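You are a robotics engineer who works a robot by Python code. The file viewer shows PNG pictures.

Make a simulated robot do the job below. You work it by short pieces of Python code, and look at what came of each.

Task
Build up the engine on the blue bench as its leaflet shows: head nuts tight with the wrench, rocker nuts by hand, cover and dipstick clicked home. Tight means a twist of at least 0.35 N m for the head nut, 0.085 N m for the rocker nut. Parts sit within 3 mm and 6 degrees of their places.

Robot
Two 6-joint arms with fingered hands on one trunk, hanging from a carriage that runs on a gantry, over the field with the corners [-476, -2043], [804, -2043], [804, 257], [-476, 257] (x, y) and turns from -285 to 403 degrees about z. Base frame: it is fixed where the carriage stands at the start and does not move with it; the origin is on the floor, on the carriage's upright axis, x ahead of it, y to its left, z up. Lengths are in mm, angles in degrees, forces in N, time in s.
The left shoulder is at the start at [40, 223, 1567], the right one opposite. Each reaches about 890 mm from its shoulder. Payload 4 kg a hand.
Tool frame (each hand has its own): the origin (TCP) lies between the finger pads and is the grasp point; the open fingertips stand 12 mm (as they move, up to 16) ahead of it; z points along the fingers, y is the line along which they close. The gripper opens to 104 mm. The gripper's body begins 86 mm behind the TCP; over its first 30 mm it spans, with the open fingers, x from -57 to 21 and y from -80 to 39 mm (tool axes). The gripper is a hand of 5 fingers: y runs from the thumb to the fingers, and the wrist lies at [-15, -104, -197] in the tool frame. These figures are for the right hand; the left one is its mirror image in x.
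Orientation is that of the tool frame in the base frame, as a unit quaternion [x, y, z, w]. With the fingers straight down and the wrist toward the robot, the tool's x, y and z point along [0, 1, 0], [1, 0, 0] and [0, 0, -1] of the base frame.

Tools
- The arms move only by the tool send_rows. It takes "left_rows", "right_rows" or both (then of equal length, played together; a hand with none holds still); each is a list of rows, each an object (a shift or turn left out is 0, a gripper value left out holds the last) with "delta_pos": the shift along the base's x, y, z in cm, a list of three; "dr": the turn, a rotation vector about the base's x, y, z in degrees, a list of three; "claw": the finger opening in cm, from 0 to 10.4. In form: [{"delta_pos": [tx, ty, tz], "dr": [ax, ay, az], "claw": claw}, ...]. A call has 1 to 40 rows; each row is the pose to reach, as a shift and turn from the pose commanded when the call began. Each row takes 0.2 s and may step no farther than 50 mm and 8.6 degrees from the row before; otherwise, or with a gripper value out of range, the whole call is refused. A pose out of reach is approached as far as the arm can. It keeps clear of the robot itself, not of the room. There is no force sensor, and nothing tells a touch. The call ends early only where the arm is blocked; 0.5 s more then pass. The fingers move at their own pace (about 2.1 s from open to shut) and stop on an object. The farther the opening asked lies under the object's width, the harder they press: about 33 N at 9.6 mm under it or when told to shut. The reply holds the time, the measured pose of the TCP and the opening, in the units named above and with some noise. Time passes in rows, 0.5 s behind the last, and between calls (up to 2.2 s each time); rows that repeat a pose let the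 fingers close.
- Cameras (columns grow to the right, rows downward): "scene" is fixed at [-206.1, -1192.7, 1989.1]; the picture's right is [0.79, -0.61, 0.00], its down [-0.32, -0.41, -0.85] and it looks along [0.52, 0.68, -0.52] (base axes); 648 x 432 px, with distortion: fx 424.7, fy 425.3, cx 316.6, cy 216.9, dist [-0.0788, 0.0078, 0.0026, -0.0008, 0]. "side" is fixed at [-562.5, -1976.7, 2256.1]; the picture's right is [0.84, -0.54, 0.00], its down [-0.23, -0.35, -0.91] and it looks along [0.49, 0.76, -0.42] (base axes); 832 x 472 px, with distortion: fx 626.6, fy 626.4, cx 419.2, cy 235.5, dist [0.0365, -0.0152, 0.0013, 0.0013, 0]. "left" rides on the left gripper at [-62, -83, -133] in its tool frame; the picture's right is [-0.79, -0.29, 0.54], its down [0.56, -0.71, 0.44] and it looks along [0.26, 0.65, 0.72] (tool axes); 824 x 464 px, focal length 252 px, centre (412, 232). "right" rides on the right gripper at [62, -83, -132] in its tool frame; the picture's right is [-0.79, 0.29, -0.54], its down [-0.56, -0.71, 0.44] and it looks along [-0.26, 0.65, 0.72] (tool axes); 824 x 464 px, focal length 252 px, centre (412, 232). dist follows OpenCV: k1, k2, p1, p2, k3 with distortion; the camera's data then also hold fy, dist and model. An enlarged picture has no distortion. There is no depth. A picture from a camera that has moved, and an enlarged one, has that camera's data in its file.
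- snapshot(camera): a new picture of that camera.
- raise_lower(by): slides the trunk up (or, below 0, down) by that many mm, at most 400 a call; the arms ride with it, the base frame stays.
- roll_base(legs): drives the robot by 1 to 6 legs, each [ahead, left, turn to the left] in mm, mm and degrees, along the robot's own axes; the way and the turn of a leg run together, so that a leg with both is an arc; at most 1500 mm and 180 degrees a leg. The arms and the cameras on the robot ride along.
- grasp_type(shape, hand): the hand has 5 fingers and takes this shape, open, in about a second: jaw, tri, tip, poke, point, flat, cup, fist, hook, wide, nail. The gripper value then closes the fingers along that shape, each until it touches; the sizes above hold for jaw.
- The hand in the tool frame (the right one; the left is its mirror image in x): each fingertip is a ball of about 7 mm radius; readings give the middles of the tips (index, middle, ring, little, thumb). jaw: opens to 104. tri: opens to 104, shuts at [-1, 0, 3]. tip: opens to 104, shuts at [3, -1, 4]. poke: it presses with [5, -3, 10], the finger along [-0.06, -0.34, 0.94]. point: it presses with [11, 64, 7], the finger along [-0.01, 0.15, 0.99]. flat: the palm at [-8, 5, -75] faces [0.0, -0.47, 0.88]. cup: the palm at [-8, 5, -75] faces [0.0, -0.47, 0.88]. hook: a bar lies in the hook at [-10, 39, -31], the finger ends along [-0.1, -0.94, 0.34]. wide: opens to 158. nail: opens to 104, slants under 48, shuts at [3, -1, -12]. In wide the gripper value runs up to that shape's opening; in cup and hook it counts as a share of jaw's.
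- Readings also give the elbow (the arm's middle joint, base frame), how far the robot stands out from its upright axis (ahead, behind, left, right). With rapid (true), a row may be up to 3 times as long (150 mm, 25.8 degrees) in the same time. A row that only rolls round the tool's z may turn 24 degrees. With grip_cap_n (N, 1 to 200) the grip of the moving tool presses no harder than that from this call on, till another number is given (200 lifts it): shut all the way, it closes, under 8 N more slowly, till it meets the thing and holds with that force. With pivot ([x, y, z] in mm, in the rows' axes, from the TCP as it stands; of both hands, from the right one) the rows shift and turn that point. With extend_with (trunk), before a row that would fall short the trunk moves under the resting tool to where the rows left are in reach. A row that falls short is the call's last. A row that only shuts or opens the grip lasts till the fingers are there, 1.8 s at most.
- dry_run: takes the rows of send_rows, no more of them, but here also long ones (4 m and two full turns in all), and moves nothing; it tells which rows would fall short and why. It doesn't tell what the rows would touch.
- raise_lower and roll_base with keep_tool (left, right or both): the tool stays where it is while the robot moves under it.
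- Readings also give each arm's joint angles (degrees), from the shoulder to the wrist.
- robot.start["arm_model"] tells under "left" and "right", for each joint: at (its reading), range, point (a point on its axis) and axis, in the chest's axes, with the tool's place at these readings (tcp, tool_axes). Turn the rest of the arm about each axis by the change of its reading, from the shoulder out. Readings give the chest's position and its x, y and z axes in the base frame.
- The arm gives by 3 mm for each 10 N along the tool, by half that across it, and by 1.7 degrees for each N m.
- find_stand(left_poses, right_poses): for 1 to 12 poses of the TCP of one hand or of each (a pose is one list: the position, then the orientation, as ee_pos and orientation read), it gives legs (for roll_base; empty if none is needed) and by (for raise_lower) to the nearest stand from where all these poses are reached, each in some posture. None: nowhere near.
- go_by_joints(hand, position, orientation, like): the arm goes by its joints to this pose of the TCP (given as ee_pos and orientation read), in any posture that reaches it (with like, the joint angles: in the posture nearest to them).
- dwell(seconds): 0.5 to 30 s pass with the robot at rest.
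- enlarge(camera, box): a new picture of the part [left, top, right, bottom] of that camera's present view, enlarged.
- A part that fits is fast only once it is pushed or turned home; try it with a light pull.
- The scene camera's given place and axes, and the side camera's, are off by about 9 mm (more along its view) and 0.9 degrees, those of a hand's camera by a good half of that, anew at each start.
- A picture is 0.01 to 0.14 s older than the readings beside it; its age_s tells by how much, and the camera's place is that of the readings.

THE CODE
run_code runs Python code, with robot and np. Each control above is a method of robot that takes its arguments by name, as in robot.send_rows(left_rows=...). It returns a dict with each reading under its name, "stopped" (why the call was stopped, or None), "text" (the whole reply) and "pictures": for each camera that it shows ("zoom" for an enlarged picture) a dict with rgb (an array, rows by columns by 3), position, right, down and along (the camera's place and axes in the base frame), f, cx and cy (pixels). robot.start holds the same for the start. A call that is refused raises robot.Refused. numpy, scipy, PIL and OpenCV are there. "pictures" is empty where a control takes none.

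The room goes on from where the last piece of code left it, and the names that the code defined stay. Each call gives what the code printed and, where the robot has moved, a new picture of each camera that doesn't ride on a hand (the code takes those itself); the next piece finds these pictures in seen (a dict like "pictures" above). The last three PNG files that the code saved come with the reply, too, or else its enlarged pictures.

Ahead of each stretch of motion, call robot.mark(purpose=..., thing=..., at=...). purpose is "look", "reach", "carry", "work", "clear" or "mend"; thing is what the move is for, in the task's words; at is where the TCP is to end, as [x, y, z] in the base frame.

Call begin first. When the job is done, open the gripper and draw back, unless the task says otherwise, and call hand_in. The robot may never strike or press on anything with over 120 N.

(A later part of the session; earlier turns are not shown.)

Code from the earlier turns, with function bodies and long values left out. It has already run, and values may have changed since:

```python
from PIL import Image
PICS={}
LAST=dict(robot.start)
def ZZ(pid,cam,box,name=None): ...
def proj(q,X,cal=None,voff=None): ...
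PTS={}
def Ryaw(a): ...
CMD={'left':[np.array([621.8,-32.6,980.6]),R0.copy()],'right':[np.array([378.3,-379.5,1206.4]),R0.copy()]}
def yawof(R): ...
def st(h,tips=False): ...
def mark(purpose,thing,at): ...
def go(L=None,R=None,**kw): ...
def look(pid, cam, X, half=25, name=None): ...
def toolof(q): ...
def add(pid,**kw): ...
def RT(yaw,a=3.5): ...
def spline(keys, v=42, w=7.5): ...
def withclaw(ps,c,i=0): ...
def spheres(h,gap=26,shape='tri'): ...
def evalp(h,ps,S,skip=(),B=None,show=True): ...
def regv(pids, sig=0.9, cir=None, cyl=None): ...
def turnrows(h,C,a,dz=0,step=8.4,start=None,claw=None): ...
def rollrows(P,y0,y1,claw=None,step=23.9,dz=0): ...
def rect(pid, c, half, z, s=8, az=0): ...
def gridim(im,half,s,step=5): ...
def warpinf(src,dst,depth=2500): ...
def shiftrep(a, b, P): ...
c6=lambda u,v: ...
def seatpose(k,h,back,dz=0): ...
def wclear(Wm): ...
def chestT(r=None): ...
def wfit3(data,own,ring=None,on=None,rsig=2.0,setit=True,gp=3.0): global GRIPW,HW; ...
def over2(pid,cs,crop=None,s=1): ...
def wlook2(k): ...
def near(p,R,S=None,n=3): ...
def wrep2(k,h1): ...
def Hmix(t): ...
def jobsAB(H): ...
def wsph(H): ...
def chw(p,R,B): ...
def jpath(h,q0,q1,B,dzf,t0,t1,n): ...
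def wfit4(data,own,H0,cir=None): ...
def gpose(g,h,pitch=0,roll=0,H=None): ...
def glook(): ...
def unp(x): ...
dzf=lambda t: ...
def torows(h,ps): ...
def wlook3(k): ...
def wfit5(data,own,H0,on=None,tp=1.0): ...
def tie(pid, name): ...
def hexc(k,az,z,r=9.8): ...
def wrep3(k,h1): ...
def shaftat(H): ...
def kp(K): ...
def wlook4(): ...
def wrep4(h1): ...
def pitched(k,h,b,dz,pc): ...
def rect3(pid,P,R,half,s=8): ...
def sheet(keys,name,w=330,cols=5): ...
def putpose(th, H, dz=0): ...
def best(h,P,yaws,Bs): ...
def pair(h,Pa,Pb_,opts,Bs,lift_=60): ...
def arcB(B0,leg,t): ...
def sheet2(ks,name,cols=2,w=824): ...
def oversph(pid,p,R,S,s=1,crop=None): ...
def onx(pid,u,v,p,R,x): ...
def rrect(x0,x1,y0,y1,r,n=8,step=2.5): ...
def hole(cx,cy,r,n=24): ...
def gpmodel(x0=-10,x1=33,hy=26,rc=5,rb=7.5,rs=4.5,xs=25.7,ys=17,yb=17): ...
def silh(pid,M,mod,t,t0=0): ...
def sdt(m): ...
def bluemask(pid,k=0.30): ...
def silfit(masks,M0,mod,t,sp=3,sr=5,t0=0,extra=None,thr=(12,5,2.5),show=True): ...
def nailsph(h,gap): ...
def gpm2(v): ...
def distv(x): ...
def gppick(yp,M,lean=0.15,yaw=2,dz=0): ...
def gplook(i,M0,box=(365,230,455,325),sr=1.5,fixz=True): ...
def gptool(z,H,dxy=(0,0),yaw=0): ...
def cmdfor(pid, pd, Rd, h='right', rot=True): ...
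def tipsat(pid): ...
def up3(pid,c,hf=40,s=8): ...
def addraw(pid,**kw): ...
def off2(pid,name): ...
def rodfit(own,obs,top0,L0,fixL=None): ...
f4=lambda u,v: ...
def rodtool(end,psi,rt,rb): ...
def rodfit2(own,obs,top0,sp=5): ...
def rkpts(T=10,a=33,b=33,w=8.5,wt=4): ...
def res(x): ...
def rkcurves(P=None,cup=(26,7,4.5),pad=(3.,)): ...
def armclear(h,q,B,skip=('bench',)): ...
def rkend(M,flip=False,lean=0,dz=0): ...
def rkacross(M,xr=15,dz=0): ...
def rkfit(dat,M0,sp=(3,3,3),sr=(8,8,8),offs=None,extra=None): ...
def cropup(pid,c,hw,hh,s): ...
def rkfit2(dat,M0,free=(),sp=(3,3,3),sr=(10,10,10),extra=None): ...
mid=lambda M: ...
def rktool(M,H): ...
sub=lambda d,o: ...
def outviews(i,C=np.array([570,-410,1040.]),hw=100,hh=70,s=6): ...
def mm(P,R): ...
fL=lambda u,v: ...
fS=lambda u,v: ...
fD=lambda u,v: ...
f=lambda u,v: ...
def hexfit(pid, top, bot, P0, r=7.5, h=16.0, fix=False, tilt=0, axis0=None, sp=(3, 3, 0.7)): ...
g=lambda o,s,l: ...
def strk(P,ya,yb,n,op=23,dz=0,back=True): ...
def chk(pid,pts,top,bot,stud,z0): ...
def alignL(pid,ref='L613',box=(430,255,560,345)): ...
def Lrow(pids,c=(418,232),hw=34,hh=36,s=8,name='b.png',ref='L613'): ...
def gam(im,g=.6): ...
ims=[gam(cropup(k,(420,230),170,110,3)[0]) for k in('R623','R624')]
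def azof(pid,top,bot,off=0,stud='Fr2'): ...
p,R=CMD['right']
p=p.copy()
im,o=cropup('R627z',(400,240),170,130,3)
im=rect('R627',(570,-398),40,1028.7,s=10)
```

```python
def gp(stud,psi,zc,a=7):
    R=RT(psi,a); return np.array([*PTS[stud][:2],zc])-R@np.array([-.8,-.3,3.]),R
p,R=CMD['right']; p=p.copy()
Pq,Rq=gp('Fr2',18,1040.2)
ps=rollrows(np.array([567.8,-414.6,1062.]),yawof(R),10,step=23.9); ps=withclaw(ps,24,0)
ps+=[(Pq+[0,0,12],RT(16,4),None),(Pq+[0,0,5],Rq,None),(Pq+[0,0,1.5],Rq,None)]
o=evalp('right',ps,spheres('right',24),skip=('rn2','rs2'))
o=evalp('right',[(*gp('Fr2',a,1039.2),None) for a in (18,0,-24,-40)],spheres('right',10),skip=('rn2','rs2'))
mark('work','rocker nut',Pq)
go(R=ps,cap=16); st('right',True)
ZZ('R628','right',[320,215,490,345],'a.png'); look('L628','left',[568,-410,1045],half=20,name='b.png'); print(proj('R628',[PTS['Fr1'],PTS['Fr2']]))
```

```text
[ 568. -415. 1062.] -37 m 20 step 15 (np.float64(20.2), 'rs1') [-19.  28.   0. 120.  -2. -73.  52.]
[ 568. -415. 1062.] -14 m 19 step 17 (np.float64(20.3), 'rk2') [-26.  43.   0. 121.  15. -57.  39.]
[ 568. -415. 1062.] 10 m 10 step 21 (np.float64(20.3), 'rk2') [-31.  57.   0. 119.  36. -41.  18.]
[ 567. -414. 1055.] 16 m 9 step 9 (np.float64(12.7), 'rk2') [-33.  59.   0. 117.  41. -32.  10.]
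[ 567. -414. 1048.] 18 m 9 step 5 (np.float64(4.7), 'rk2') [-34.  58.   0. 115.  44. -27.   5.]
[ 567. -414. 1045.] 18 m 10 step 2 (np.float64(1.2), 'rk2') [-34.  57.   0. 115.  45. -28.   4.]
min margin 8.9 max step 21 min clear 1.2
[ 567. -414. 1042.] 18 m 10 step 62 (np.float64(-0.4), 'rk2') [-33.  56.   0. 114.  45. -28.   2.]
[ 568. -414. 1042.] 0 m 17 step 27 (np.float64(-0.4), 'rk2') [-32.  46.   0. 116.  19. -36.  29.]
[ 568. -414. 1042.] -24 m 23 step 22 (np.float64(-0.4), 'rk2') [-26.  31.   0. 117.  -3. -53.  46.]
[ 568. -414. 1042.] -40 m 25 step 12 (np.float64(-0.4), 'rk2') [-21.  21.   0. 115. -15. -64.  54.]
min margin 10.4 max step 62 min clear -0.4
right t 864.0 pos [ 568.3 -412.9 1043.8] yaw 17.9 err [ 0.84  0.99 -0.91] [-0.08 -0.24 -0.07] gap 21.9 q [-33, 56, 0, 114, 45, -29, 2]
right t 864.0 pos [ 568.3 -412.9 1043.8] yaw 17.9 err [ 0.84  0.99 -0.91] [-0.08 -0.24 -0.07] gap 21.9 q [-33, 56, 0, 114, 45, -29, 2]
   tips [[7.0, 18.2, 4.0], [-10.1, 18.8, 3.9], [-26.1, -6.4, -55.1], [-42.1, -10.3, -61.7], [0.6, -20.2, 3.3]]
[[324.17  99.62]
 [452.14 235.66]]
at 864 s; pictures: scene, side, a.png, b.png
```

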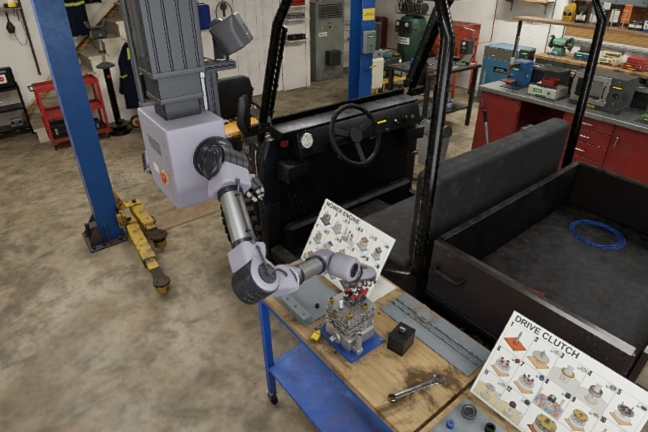

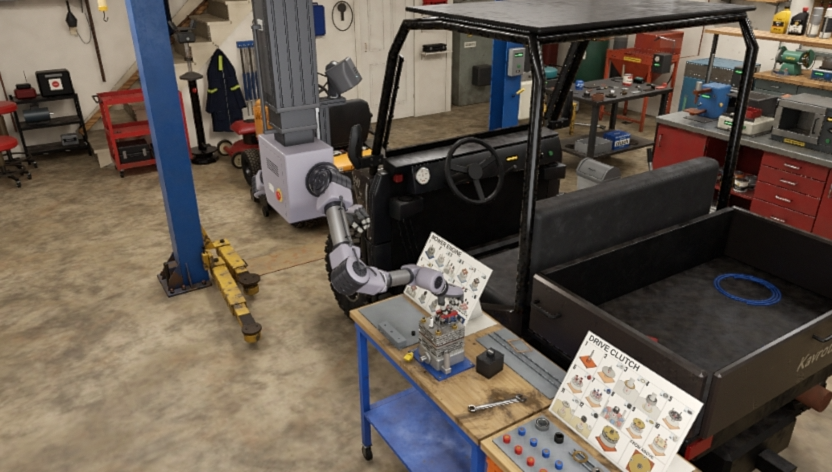

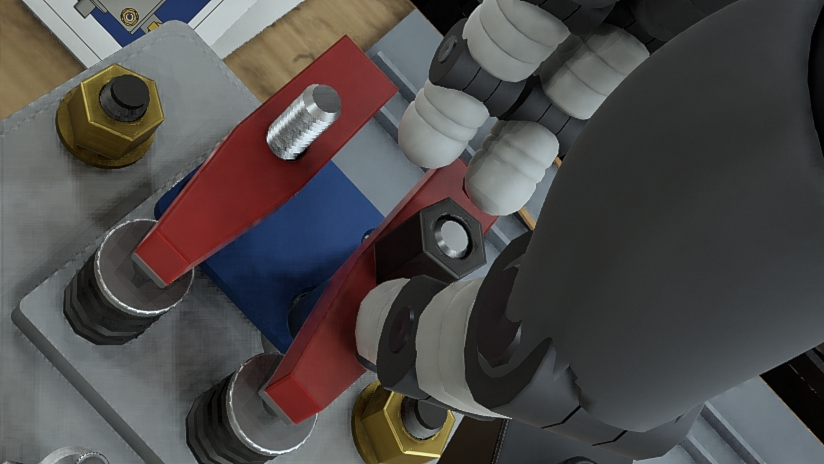

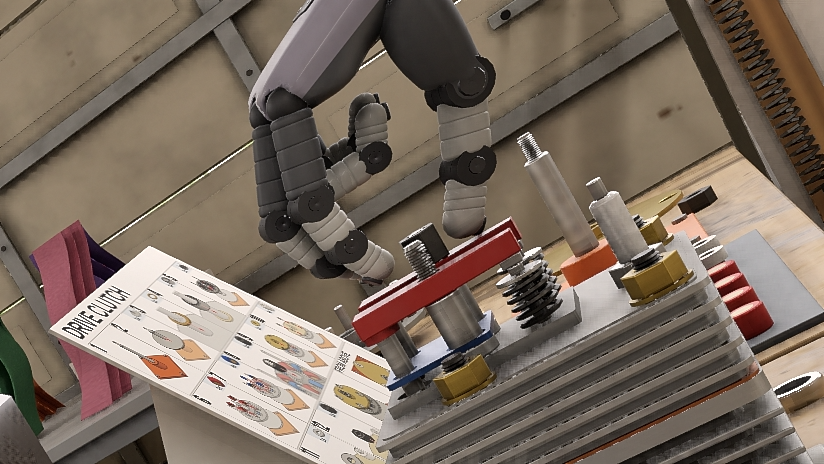

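```python
add('R628',Fr1=(326,98.5),Fr2=(454.5,236),sB=(130,92)); regv(['R628'],sig=1.5); p_,R_=toolof('R628'); print(p_,R_.T@(PTS['Fr2']-[0,0,4.5]-p_))
for t in LAST['right_fingertips']: print((p_+R_@t).round(1))
Lrow(['L628'],c=(420,250),hw=75,hh=55,s=7)
```

```text
R628 off [ 0.95  0.19 -1.43] [-0.   -0.02 -0.01] res [-0.7  0.1 -0.   0.   1.  -0.2]
[ 569.89 -412.51 1042.34] [-1.36 -2.97  2.19]
[ 585.3 -400.1 1040.6]
[ 591.2 -416.2 1040.8]
[ 565.4 -441.3 1096.3]
[ 566.  -458.  1102.3]
[ 551.  -418.  1036.6]
at 864 s; pictures: b.png
```

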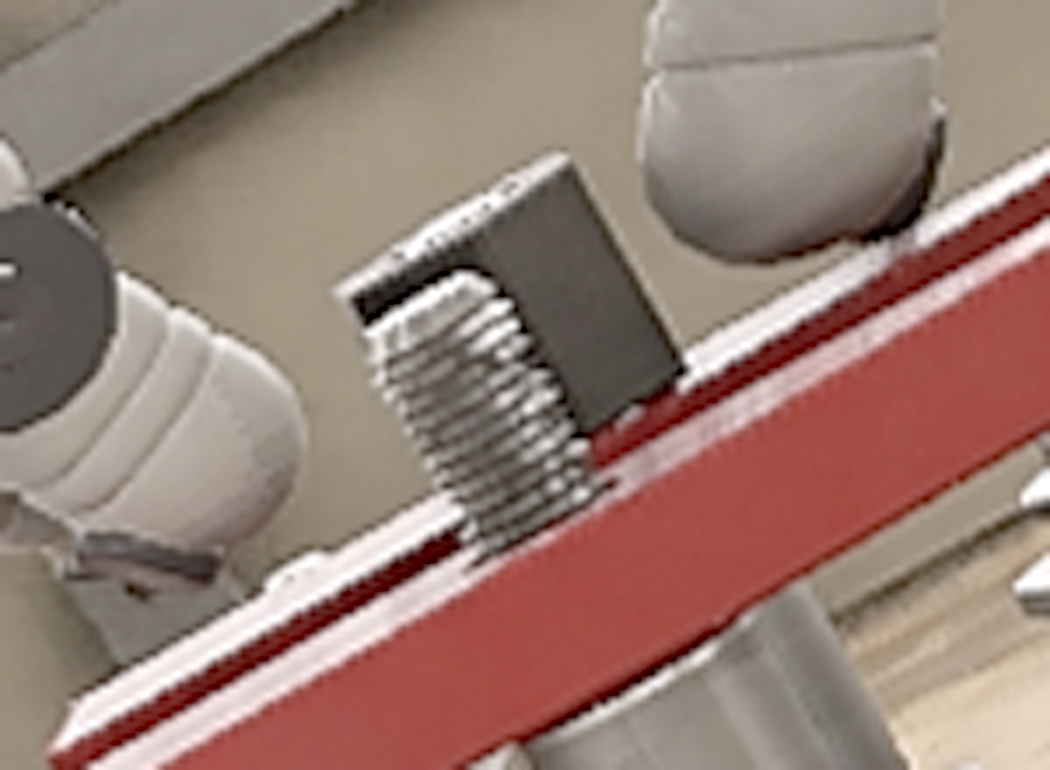

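```python
p,R=CMD['right']; p=p+np.array([-1.7,-1.2,0.2])
go(R=[(p,R,None),(p,R,0)],cap=16); st('right',True)
ZZ('R629','right',[345,235,475,320])
go(R=turnrows('right',PTS['Fr2']+[-.5,-.3,0],-25)); st('right',True)
ZZ('R630','right',[345,235,475,320]); look('L630','left',[568,-410,1045],half=20)
Lrow(['L630'],c=(420,250),hw=75,hh=55,s=7)
ims=[gam(cropup(k,(420,230),170,110,3)[0]) for k in('R629','R630')]; Image.fromarray(np.vstack(ims)).save('a.png')
```

```text
right t 865.4 pos [ 567.4 -414.5 1041.4] yaw 18.0 err [ 1.64  0.59 -3.51] [-0.14  0.09 -0.  ] gap 4.7 q [-33, 56, 0, 114, 45, -28, 2]
right t 865.4 pos [ 567.4 -414.5 1041.4] yaw 18.0 err [ 1.64  0.59 -3.51] [-0.14  0.09 -0.  ] gap 4.7 q [-33, 56, 0, 114, 45, -28, 2]
   tips [[6.5, 9.9, 4.7], [-10.1, 10.0, 4.3], [-26.6, -7.6, -57.5], [-42.4, -9.3, -64.0], [0.3, -10.7, 3.1]]
STOPPED: stopped in row 3 (right hand): the arm was blocked; the commanded pose is now the measured one
t: 866.9
left_ee_pos: [603.6, 306.1, 1079.4]
left_orientation: [0.911, 0.218, 0.06, 0.345]
left_finger_gap: 22.3
left_shape: tri
left_fingertips: [[-7.3, 18.2, 4.1], [10.3, 19.0, 4.1], [25.8, -7.6, -56.5], [42.1, -8.6, -61.7], [0.3, -19.8, 3.3]]
left_joint angles: [-14.7, 49.7, 0.0, 97.9, 130.3, -55.5, -90.9]
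left_elbow: [236.2, 509.7, 1291.0]
right_ee_pos: [565.0, -410.8, 1052.4]
right_orientation: [0.749, 0.66, 0.041, 0.05]
right_finger_gap: 3.2
right_shape: tri
right_fingertips: [[4.8, -2.4, -0.6], [-10.1, 4.2, 1.3], [-27.5, -5.2, -65.0], [-43.2, -6.2, -70.4], [-1.1, 5.7, -3.7]]
right_joint angles: [-32.5, 42.9, 0.0, 118.3, 9.0, -41.0, 38.5]
right_elbow: [121.8, -428.6, 1287.6]
right joints allow a turn about the tool's z of: [120.0, -130.0]
trunk travel left (down, up): [-689.0, 111.0]
robot x, y, heading: [207.6, 24.3, -2.0]
stands out: [435.0, 139.0, 559.0, 535.0]
chest position: [207.0, 25.2, 1514.5]
chest axes: [[0.9995, -0.0323, 0.0003], [0.0323, 0.9995, -0.0002], [-0.0003, 0.0002, 1.0]]
stopped in row 3 (right hand): the arm was blocked; the commanded pose is now the measured one
right t 866.9 pos [ 565.  -410.8 1052.4] yaw -7.2 err [-0.83  3.64  7.49] [-0.31 -0.37 -0.24] gap 3.2 q [-32, 43, 0, 118, 9, -41, 38]
t: 866.9
left_ee_pos: [603.6, 306.1, 1079.4]
left_orientation: [0.911, 0.218, 0.06, 0.345]
left_finger_gap: 22.3
left_shape: tri
left_fingertips: [[-7.3, 18.2, 4.1], [10.3, 19.0, 4.1], [25.8, -7.6, -56.5], [42.1, -8.6, -61.7], [0.3, -19.8, 3.3]]
left_joint angles: [-14.7, 49.7, 0.0, 97.9, 130.3, -55.5, -90.9]
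left_elbow: [236.2, 509.7, 1291.0]
right_ee_pos: [565.0, -410.8, 1052.4]
right_orientation: [0.749, 0.66, 0.041, 0.05]
right_finger_gap: 3.2
right_shape: tri
right_fingertips: [[4.8, -2.4, -0.6], [-10.1, 4.2, 1.3], [-27.5, -5.2, -65.0], [-43.2, -6.2, -70.4], [-1.1, 5.7, -3.7]]
right_joint angles: [-32.5, 42.9, 0.0, 118.3, 9.0, -41.0, 38.5]
right_elbow: [121.8, -428.6, 1287.6]
right joints allow a turn about the tool's z of: [120.0, -130.0]
trunk travel left (down, up): [-689.0, 111.0]
robot x, y, heading: [207.6, 24.3, -2.0]
stands out: [435.0, 139.0, 559.0, 535.0]
chest position: [207.0, 25.2, 1514.5]
chest axes: [[0.9995, -0.0323, 0.0003], [0.0323, 0.9995, -0.0002], [-0.0003, 0.0002, 1.0]]
stopped in row 3 (right hand): the arm was blocked; the commanded pose is now the measured one
Traceback (most recent call last):
  File "code592", line 4, in <module>
    go(R=turnrows('right',PTS['Fr2']+[-.5,-.3,0],-25)); st('right',True)
    ~~^^^^^^^^^^^^^^^^^^^^^^^^^^^^^^^^^^^^^^^^^^^^^^^^
  File "code21", line 20, in go
    raise RuntimeError('move ended early')
RuntimeError: move ended early
at 867 s; pictures: scene, side, 2265_zoom.png
```

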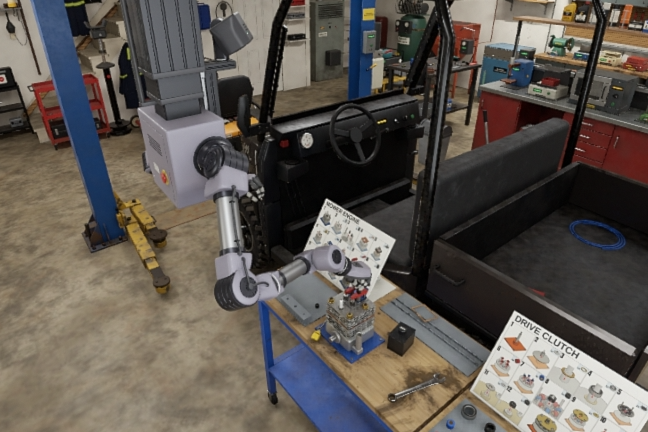

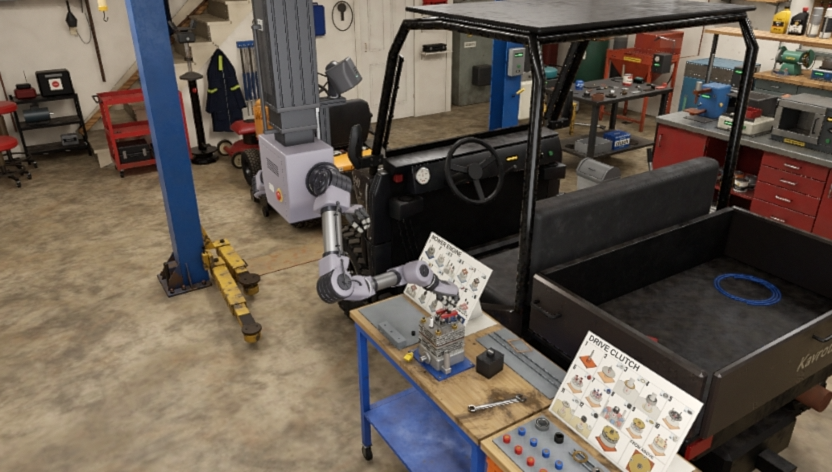

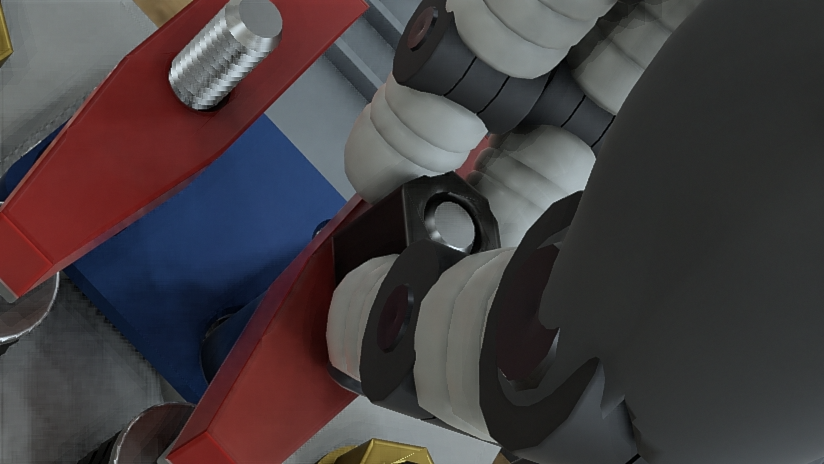

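```python
mark('mend','rocker nut',[567,-413,1060])
p,R=CMD['right']; p=p.copy()
go(R=[(p+[1,-2,6],R,None),(p+[1,-2,6],R,34)],cap=200); st('right',True)
ZZ('R631','right',[320,215,490,345],'b.png'); ZZ('R631z','right',[365,255,445,315]); im,o=cropup('R631z',(400,240),170,130,3); Image.fromarray(gam(im)).save('a.png'); print(o)
print(proj('R631',[PTS['Fr1'],PTS['Fr2'],PTS['sB']]))
```

```text
right t 868.1 pos [ 564.1 -412.9 1054.7] yaw -6.9 err [-1.9 -0.1 -3.7] [0.24 0.23 0.34] gap 33.6 q [-33, 44, 0, 119, 10, -41, 39]
right t 868.1 pos [ 564.1 -412.9 1054.7] yaw -6.9 err [-1.9 -0.1 -3.7] [0.24 0.23 0.34] gap 33.6 q [-33, 44, 0, 119, 10, -41, 39]
   tips [[7.5, 24.8, 4.1], [-10.6, 24.7, 4.3], [-26.4, -6.9, -55.8], [-41.9, -10.4, -61.6], [0.0, -24.7, 3.0]]
[230 110]
[[268.9  155.29]
 [421.61 231.47]
 [ 39.13 174.75]]
at 868 s; pictures: scene, side, b.png, a.png
```

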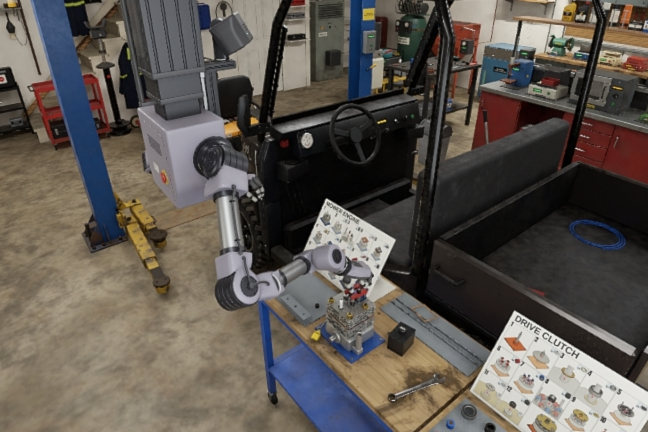

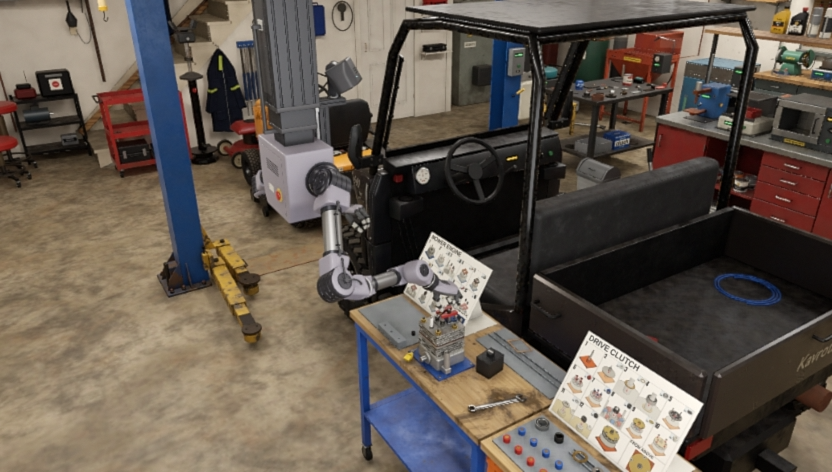

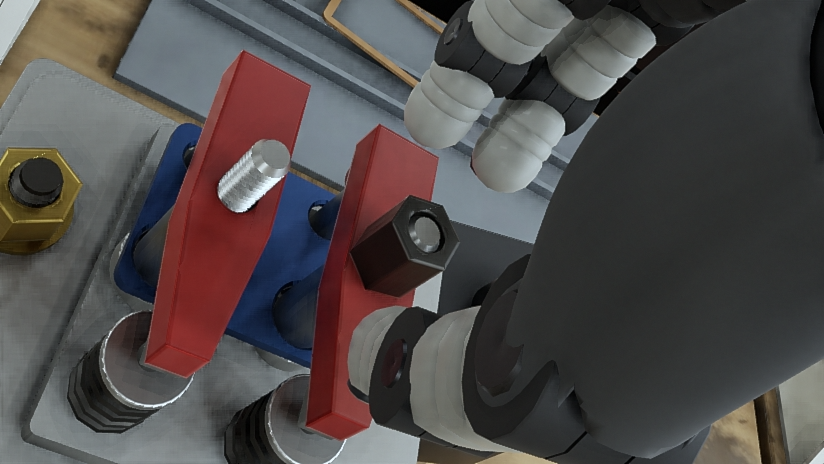

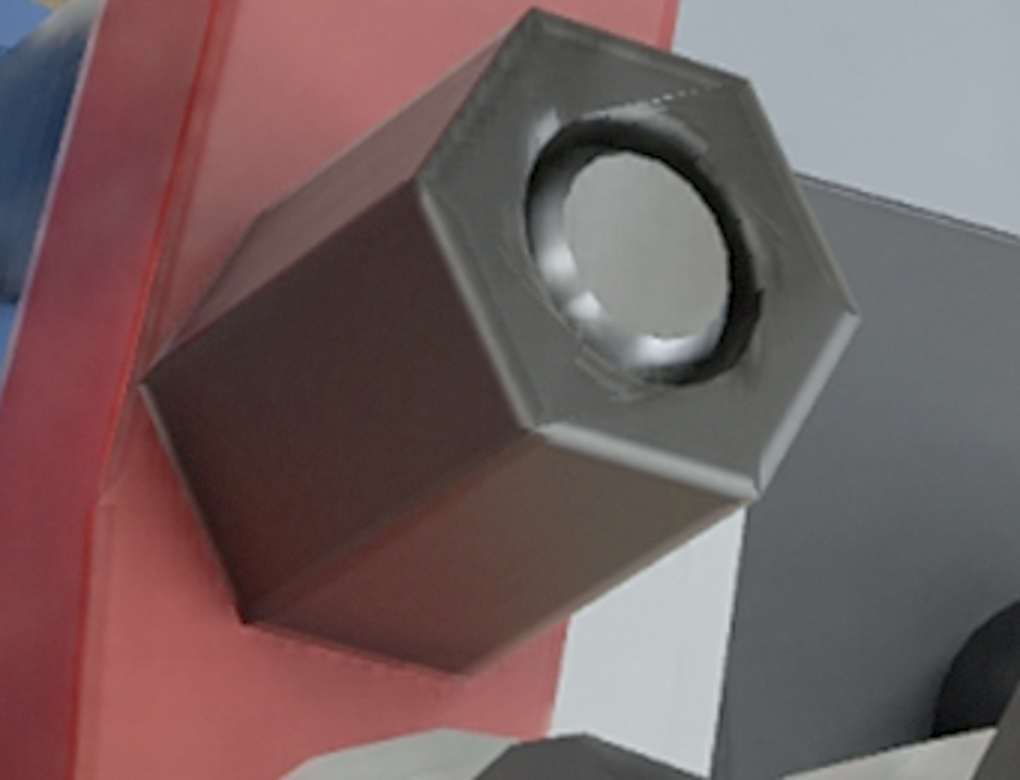

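```python
add('R631',Fr1=(273.5,154),Fr2=(425.5,233),sB=(41,174)); addraw('R631z',Fr2=(230+646/3,110+246/3)); regv(['R631','R631z'],sig=1.5); tie('R631z','Fr2')
h_=hexfit('R631z',g(o,3,[(533,6),(750,80),(861,316),(758,498),(532,432),(417,180)]),g(o,3,[(138,384),(243,622),(463,674),(257,217)]),[567.8,-414.6,1043.7],r=8.06,h=15.6,fix=False,tilt=.2,sp=(.1,.1,3))
print(toolof('R631')[0],CMD['right'][0])
im=rect('R631',(570,-398),40,1028.7,s=10); gridim(im,40,10).save('a.png')
print([k for k in PICS if k.startswith('R3') or k.startswith('R4')][:200])
```

```text
R631 off [ 0.55  0.35 -1.52] [-0.   -0.    0.01] res [-0.2  0.3  1.  -1.6  0.3 -0.  -0.4  0.3]
tie [-0.03  0.02 -0.04] [0. 0.]
top [ 567.76 -414.66 1044.15] az 39.8 r 7.94 h 15.69 tilt [-0.2  0. ] rms 0.71
[ 564.19 -413.06 1053.18] [ 566.  -412.8 1058.4]
['R3', 'R4', 'R30', 'R31', 'R32', 'R33', 'R34', 'R35', 'R36', 'R37', 'R38', 'R39', 'R40', 'R41', 'R42', 'R43', 'R44', 'R45', 'R46', 'R47', 'R48', 'R49', 'R402', 'R403', 'R404', 'R405', 'R406', 'R407', 'R408', 'R409', 'R410', 'R411', 'R412', 'R413', 'R414', 'R415', 'R416', 'R417', 'R418', 'R419', 'R420', 'R421', 'R422', 'R423', 'R425', 'R426', 'R427', 'R428', 'R431', 'R432', 'R433', 'R434', 'R435', 'R436', 'R437', 'R438', 'R439', 'R440', 'R441', 'R442', 'R443', 'R444', 'R445', 'R446', 'R447', 'R448', 'R449', 'R450', 'R451', 'R452', 'R453', 'R454', 'R455', 'R456', 'R457', 'R458', 'R459', 'R460', 'R461j', 'R461r', 'R461t', 'R462j', 'R462r', 'R462t', 'R463j', 'R463r', 'R463t', 'R464j', 'R464r', 'R464t', 'R465j', 'R465r', 'R465t', 'R466j', 'R466r', 'R466t', 'R467', 'R471j', 'R471r', 'R471t', 'R472j', 'R472r', 'R473j', 'R473r', 'R473t', 'R474j', 'R474r', 'R474t', 'R475j', 'R475r', 'R475t', 'R476j', 'R476r', 'R476t', 'R477j', 'R477r', 'R478j', 'R478r', 'R478t', 'R479j', 'R479r',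 'R479t', 'R480j', 'R480r', 'R480t', 'R481j', 'R481r', 'R481t', 'R482j', 'R482r', 'R483c', 'R483j', 'R483r', 'R483t', 'R483z', 'R484j', 'R484r', 'R485j', 'R485r', 'R485t', 'R486j', 'R486r', 'R486t', 'R487j', 'R487r', 'R487t', 'R488j', 'R488r', 'R488t', 'R489j', 'R489r', 'R489t', 'R490j', 'R490r', 'R490t', 'R491j', 'R491r', 'R491t', 'R492j', 'R492r', 'R492t', 'R492f', 'R493j', 'R493r', 'R493t', 'R493f', 'R493u', 'R494t', 'R494j', 'R494r', 'R495t', 'R495j', 'R495r', 'R495u', 'R496t', 'R497j', 'R497r', 'R497t', 'R497f', 'R497a', 'R497b', 'R497c', 'R498j', 'R498r', 'R498t', 'R498f', 'R498c', 'R498z', 'R499j', 'R499r', 'R499t', 'R499f', 'R499c', 'R499z']
at 868 s; pictures: a.png
```

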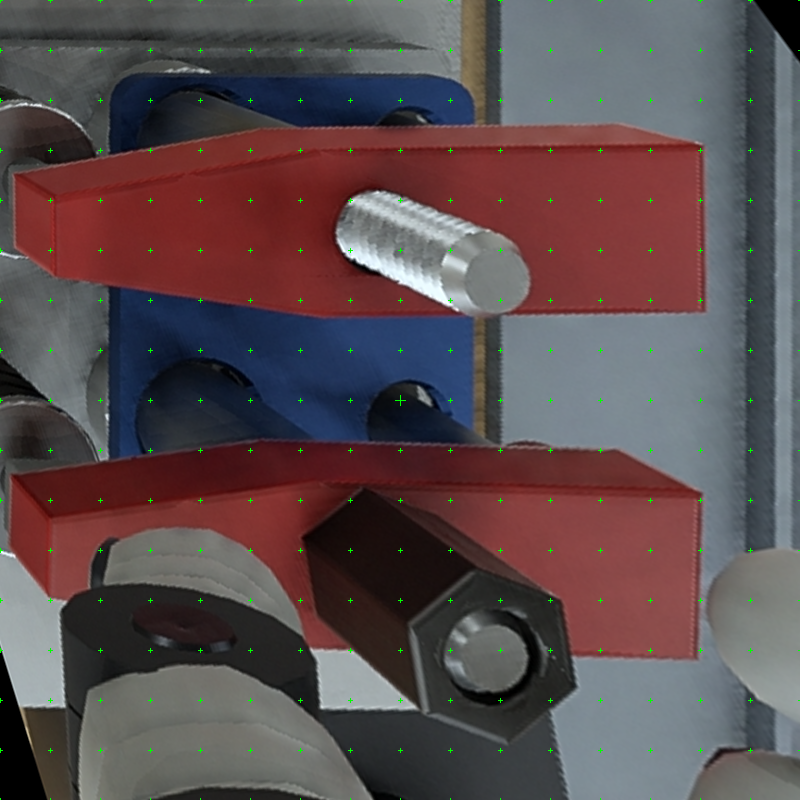

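```python
P2=np.array([567.7,-415.0,1044.8])
mark('work','rocker nut',P2)
go(R=[(P2+[0,0,10],RT(1,3.5),24),(P2+[0,0,7],RT(8,0.01),None),(P2+[0,0,3],Ryaw(15),None),(P2,Ryaw(22),None),(P2,Ryaw(22),6.5)],cap=14); st('right',True)
ZZ('R632','right',[345,235,475,320]); look('L632','left',[568,-410,1045],half=20)
go(R=rollrows(P2,22,-8,step=15)); st('right',True)
ZZ('R633','right',[345,235,475,320]); look('L633','left',[568,-410,1045],half=20)
Lrow(['L632','L633'],c=(420,245),hw=45,hh=45,s=7)
ims=[gam(cropup(k,(420,230),170,110,3)[0]) for k in('R632','R633')]; Image.fromarray(np.vstack(ims)).save('a.png')
```

```text
Traceback (most recent call last):
  File "code595", line 3, in <module>
    go(R=[(P2+[0,0,10],RT(1,3.5),24),(P2+[0,0,7],RT(8,0.01),None),(P2+[0,0,3],Ryaw(15),None),(P2,Ryaw(22),None),(P2,Ryaw(22),6.5)],cap=14); st('right',True)
    ~~^^^^^^^^^^^^^^^^^^^^^^^^^^^^^^^^^^^^^^^^^^^^^^^^^^^^^^^^^^^^^^^^^^^^^^^^^^^^^^^^^^^^^^^^^^^^^^^^^^^^^^^^^^^^^^^^^^^^^^^^^^^^^^^^^^^^
  File "code21", line 15, in go
    r=_go(L,R,**kw)
  File "code20", line 52, in go
    r=upd(robot.send_rows(**a,**kw))
          ~~~~~~~~~~~~~~~^^^^^^^^^^
Refused: row 1 steps farther than a row can; nothing moved
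at 868 s; pictures: scene, side
```

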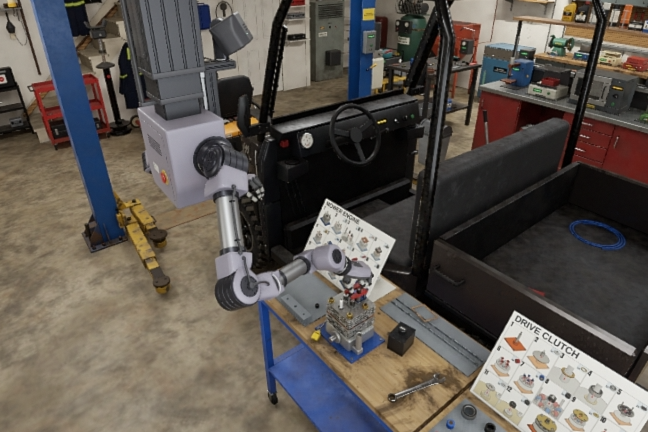

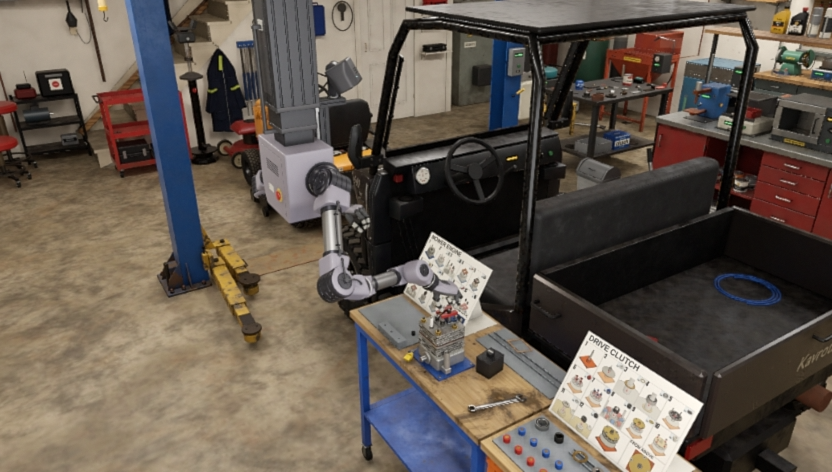

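```python
p,R=CMD['right']
ps=withclaw(spline([(p,R),(P2+[0,0,8],RT(10,2)),(P2,Ryaw(22))],v=20,w=8),24,0)+[(P2,Ryaw(22),6.5)]
go(R=ps,cap=14); st('right',True)
ZZ('R632','right',[345,235,475,320]); look('L632','left',[568,-410,1045],half=20)
go(R=rollrows(P2,22,-8,step=15)); st('right',True)
ZZ('R633','right',[345,235,475,320]); look('L633','left',[568,-410,1045],half=20)
Lrow(['L632','L633'],c=(420,245),hw=45,hh=45,s=7)
ims=[gam(cropup(k,(420,230),170,110,3)[0]) for k in('R632','R633')]; Image.fromarray(np.vstack(ims)).save('a.png')
```

```text
right t 871.0 pos [ 565.4 -415.7 1042.1] yaw 22.4 err [-2.3 -0.7 -2.7] [-0.1   0.06  0.43] gap 11.1 q [-28, 56, 0, 114, 52, -40, -6]
right t 871.0 pos [ 565.4 -415.7 1042.1] yaw 22.4 err [-2.3 -0.7 -2.7] [-0.1   0.06  0.43] gap 11.1 q [-28, 56, 0, 114, 52, -40, -6]
   tips [[6.5, 11.8, 4.5], [-10.0, 12.0, 3.5], [-25.5, -6.8, -61.6], [-42.4, -10.6, -67.2], [0.1, -9.3, 0.6]]
right t 871.9 pos [ 565.7 -412.8 1043. ] yaw -7.7 err [-2.   2.2 -1.8] [0.57 0.04 0.3 ] gap 10.2 q [-27, 42, 0, 117, 19, -51, 31]
right t 871.9 pos [ 565.7 -412.8 1043. ] yaw -7.7 err [-2.   2.2 -1.8] [0.57 0.04 0.3 ] gap 10.2 q [-27, 42, 0, 117, 19, -51, 31]
   tips [[6.4, 11.8, 3.9], [-10.0, 11.3, 3.7], [-28.1, -4.6, -65.7], [-43.5, -6.3, -70.6], [-4.0, -10.2, 0.9]]
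at 872 s; pictures: scene, side, b.png, a.png
```

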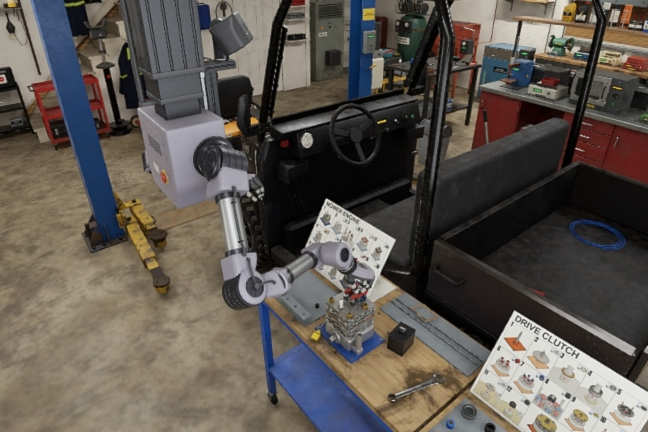

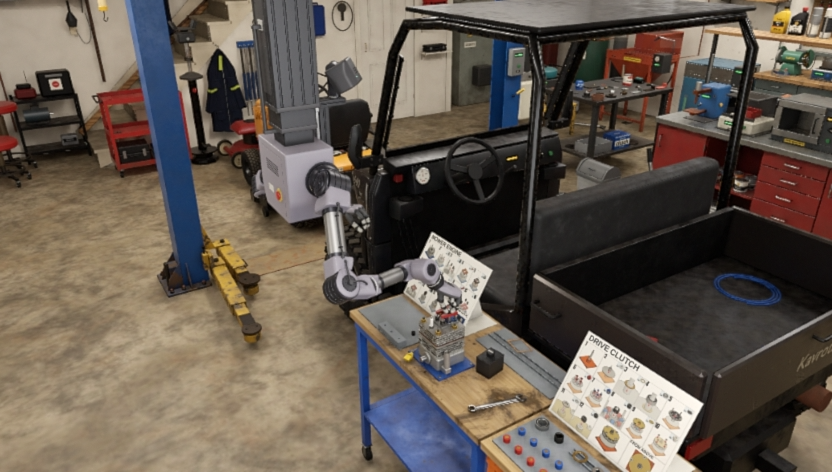

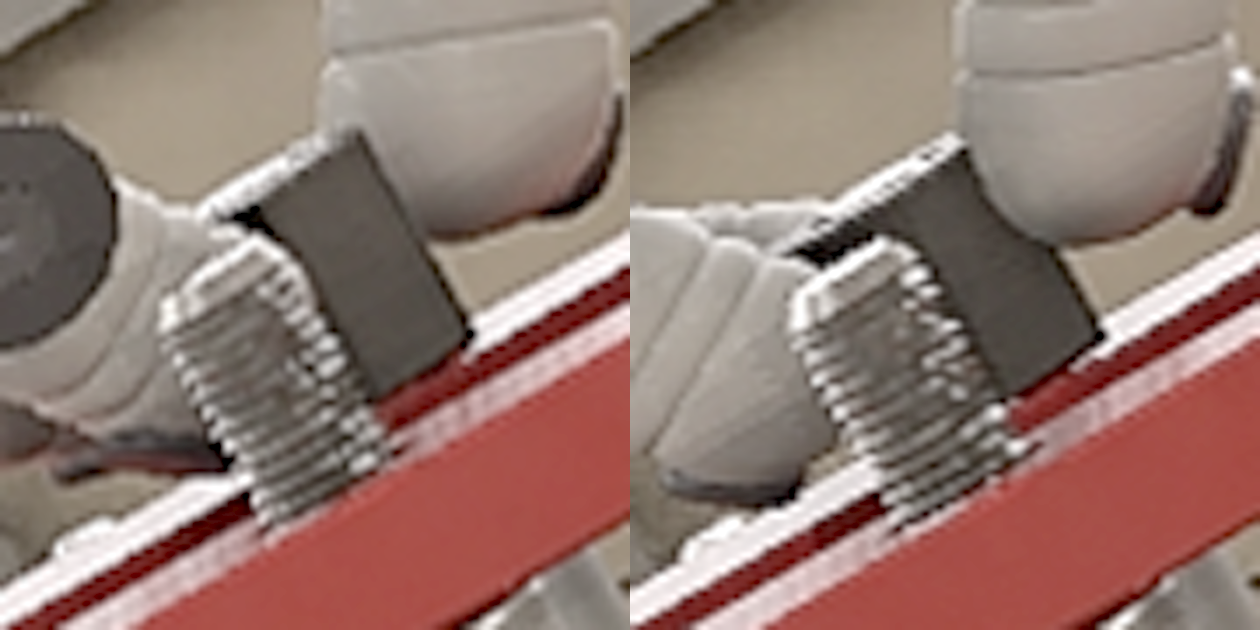

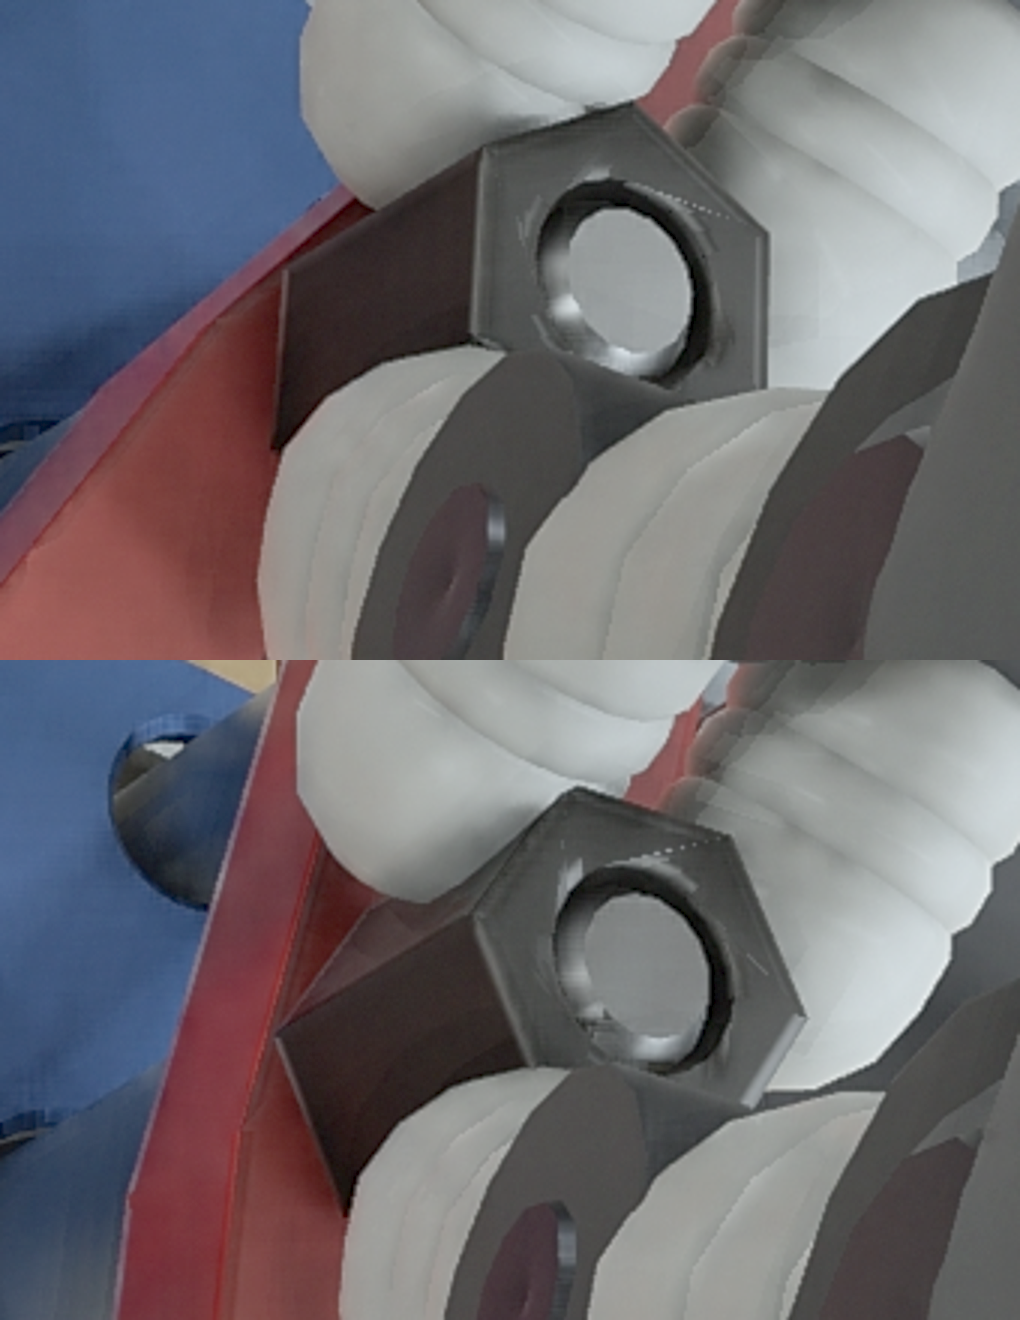

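```python
azof('R632',[(484,148),(632,102),(768,234),(470,338)],[(282,272),(272,447)])
azof('R633',[(570,787),(733,835),(806,1018),(752,1108),(473,914)],[(274,1036),(346,1212)],660)
go(R=rollrows(P2,-8,-28,step=10)); st('right',True)
ZZ('R634','right',[345,235,475,320]); look('L634','left',[568,-410,1045],half=20)
Lrow(['L633','L634'],c=(420,245),hw=45,hh=45,s=7)
ims=[gam(cropup(k,(420,230),170,110,3)[0]) for k in('R633','R634')]; Image.fromarray(np.vstack(ims)).save('a.png')
```

```text
top [ 568.18 -416.24 1044.54] az 39.5 r 8.06 h 15.61 tilt [ 0. -0.] rms 0.66
top [ 570.47 -417.31 1042.19] az 33.4 r 8.06 h 15.54 tilt [-0.  0.] rms 7.77
right t 872.8 pos [ 565.6 -416.  1042.3] yaw -27.6 err [-2.1 -1.  -2.5] [0.14 0.22 0.42] gap 8.7 q [-22, 32, 0, 117, 4, -64, 45]
right t 872.8 pos [ 565.6 -416.  1042.3] yaw -27.6 err [-2.1 -1.  -2.5] [0.14 0.22 0.42] gap 8.7 q [-22, 32, 0, 117, 4, -64, 45]
   tips [[6.5, 12.7, 5.4], [-10.0, 7.6, 1.8], [-28.1, -4.6, -65.7], [-43.5, -6.3, -70.6], [-2.2, -10.2, 1.6]]
at 873 s; pictures: scene, side, b.png, a.png
```

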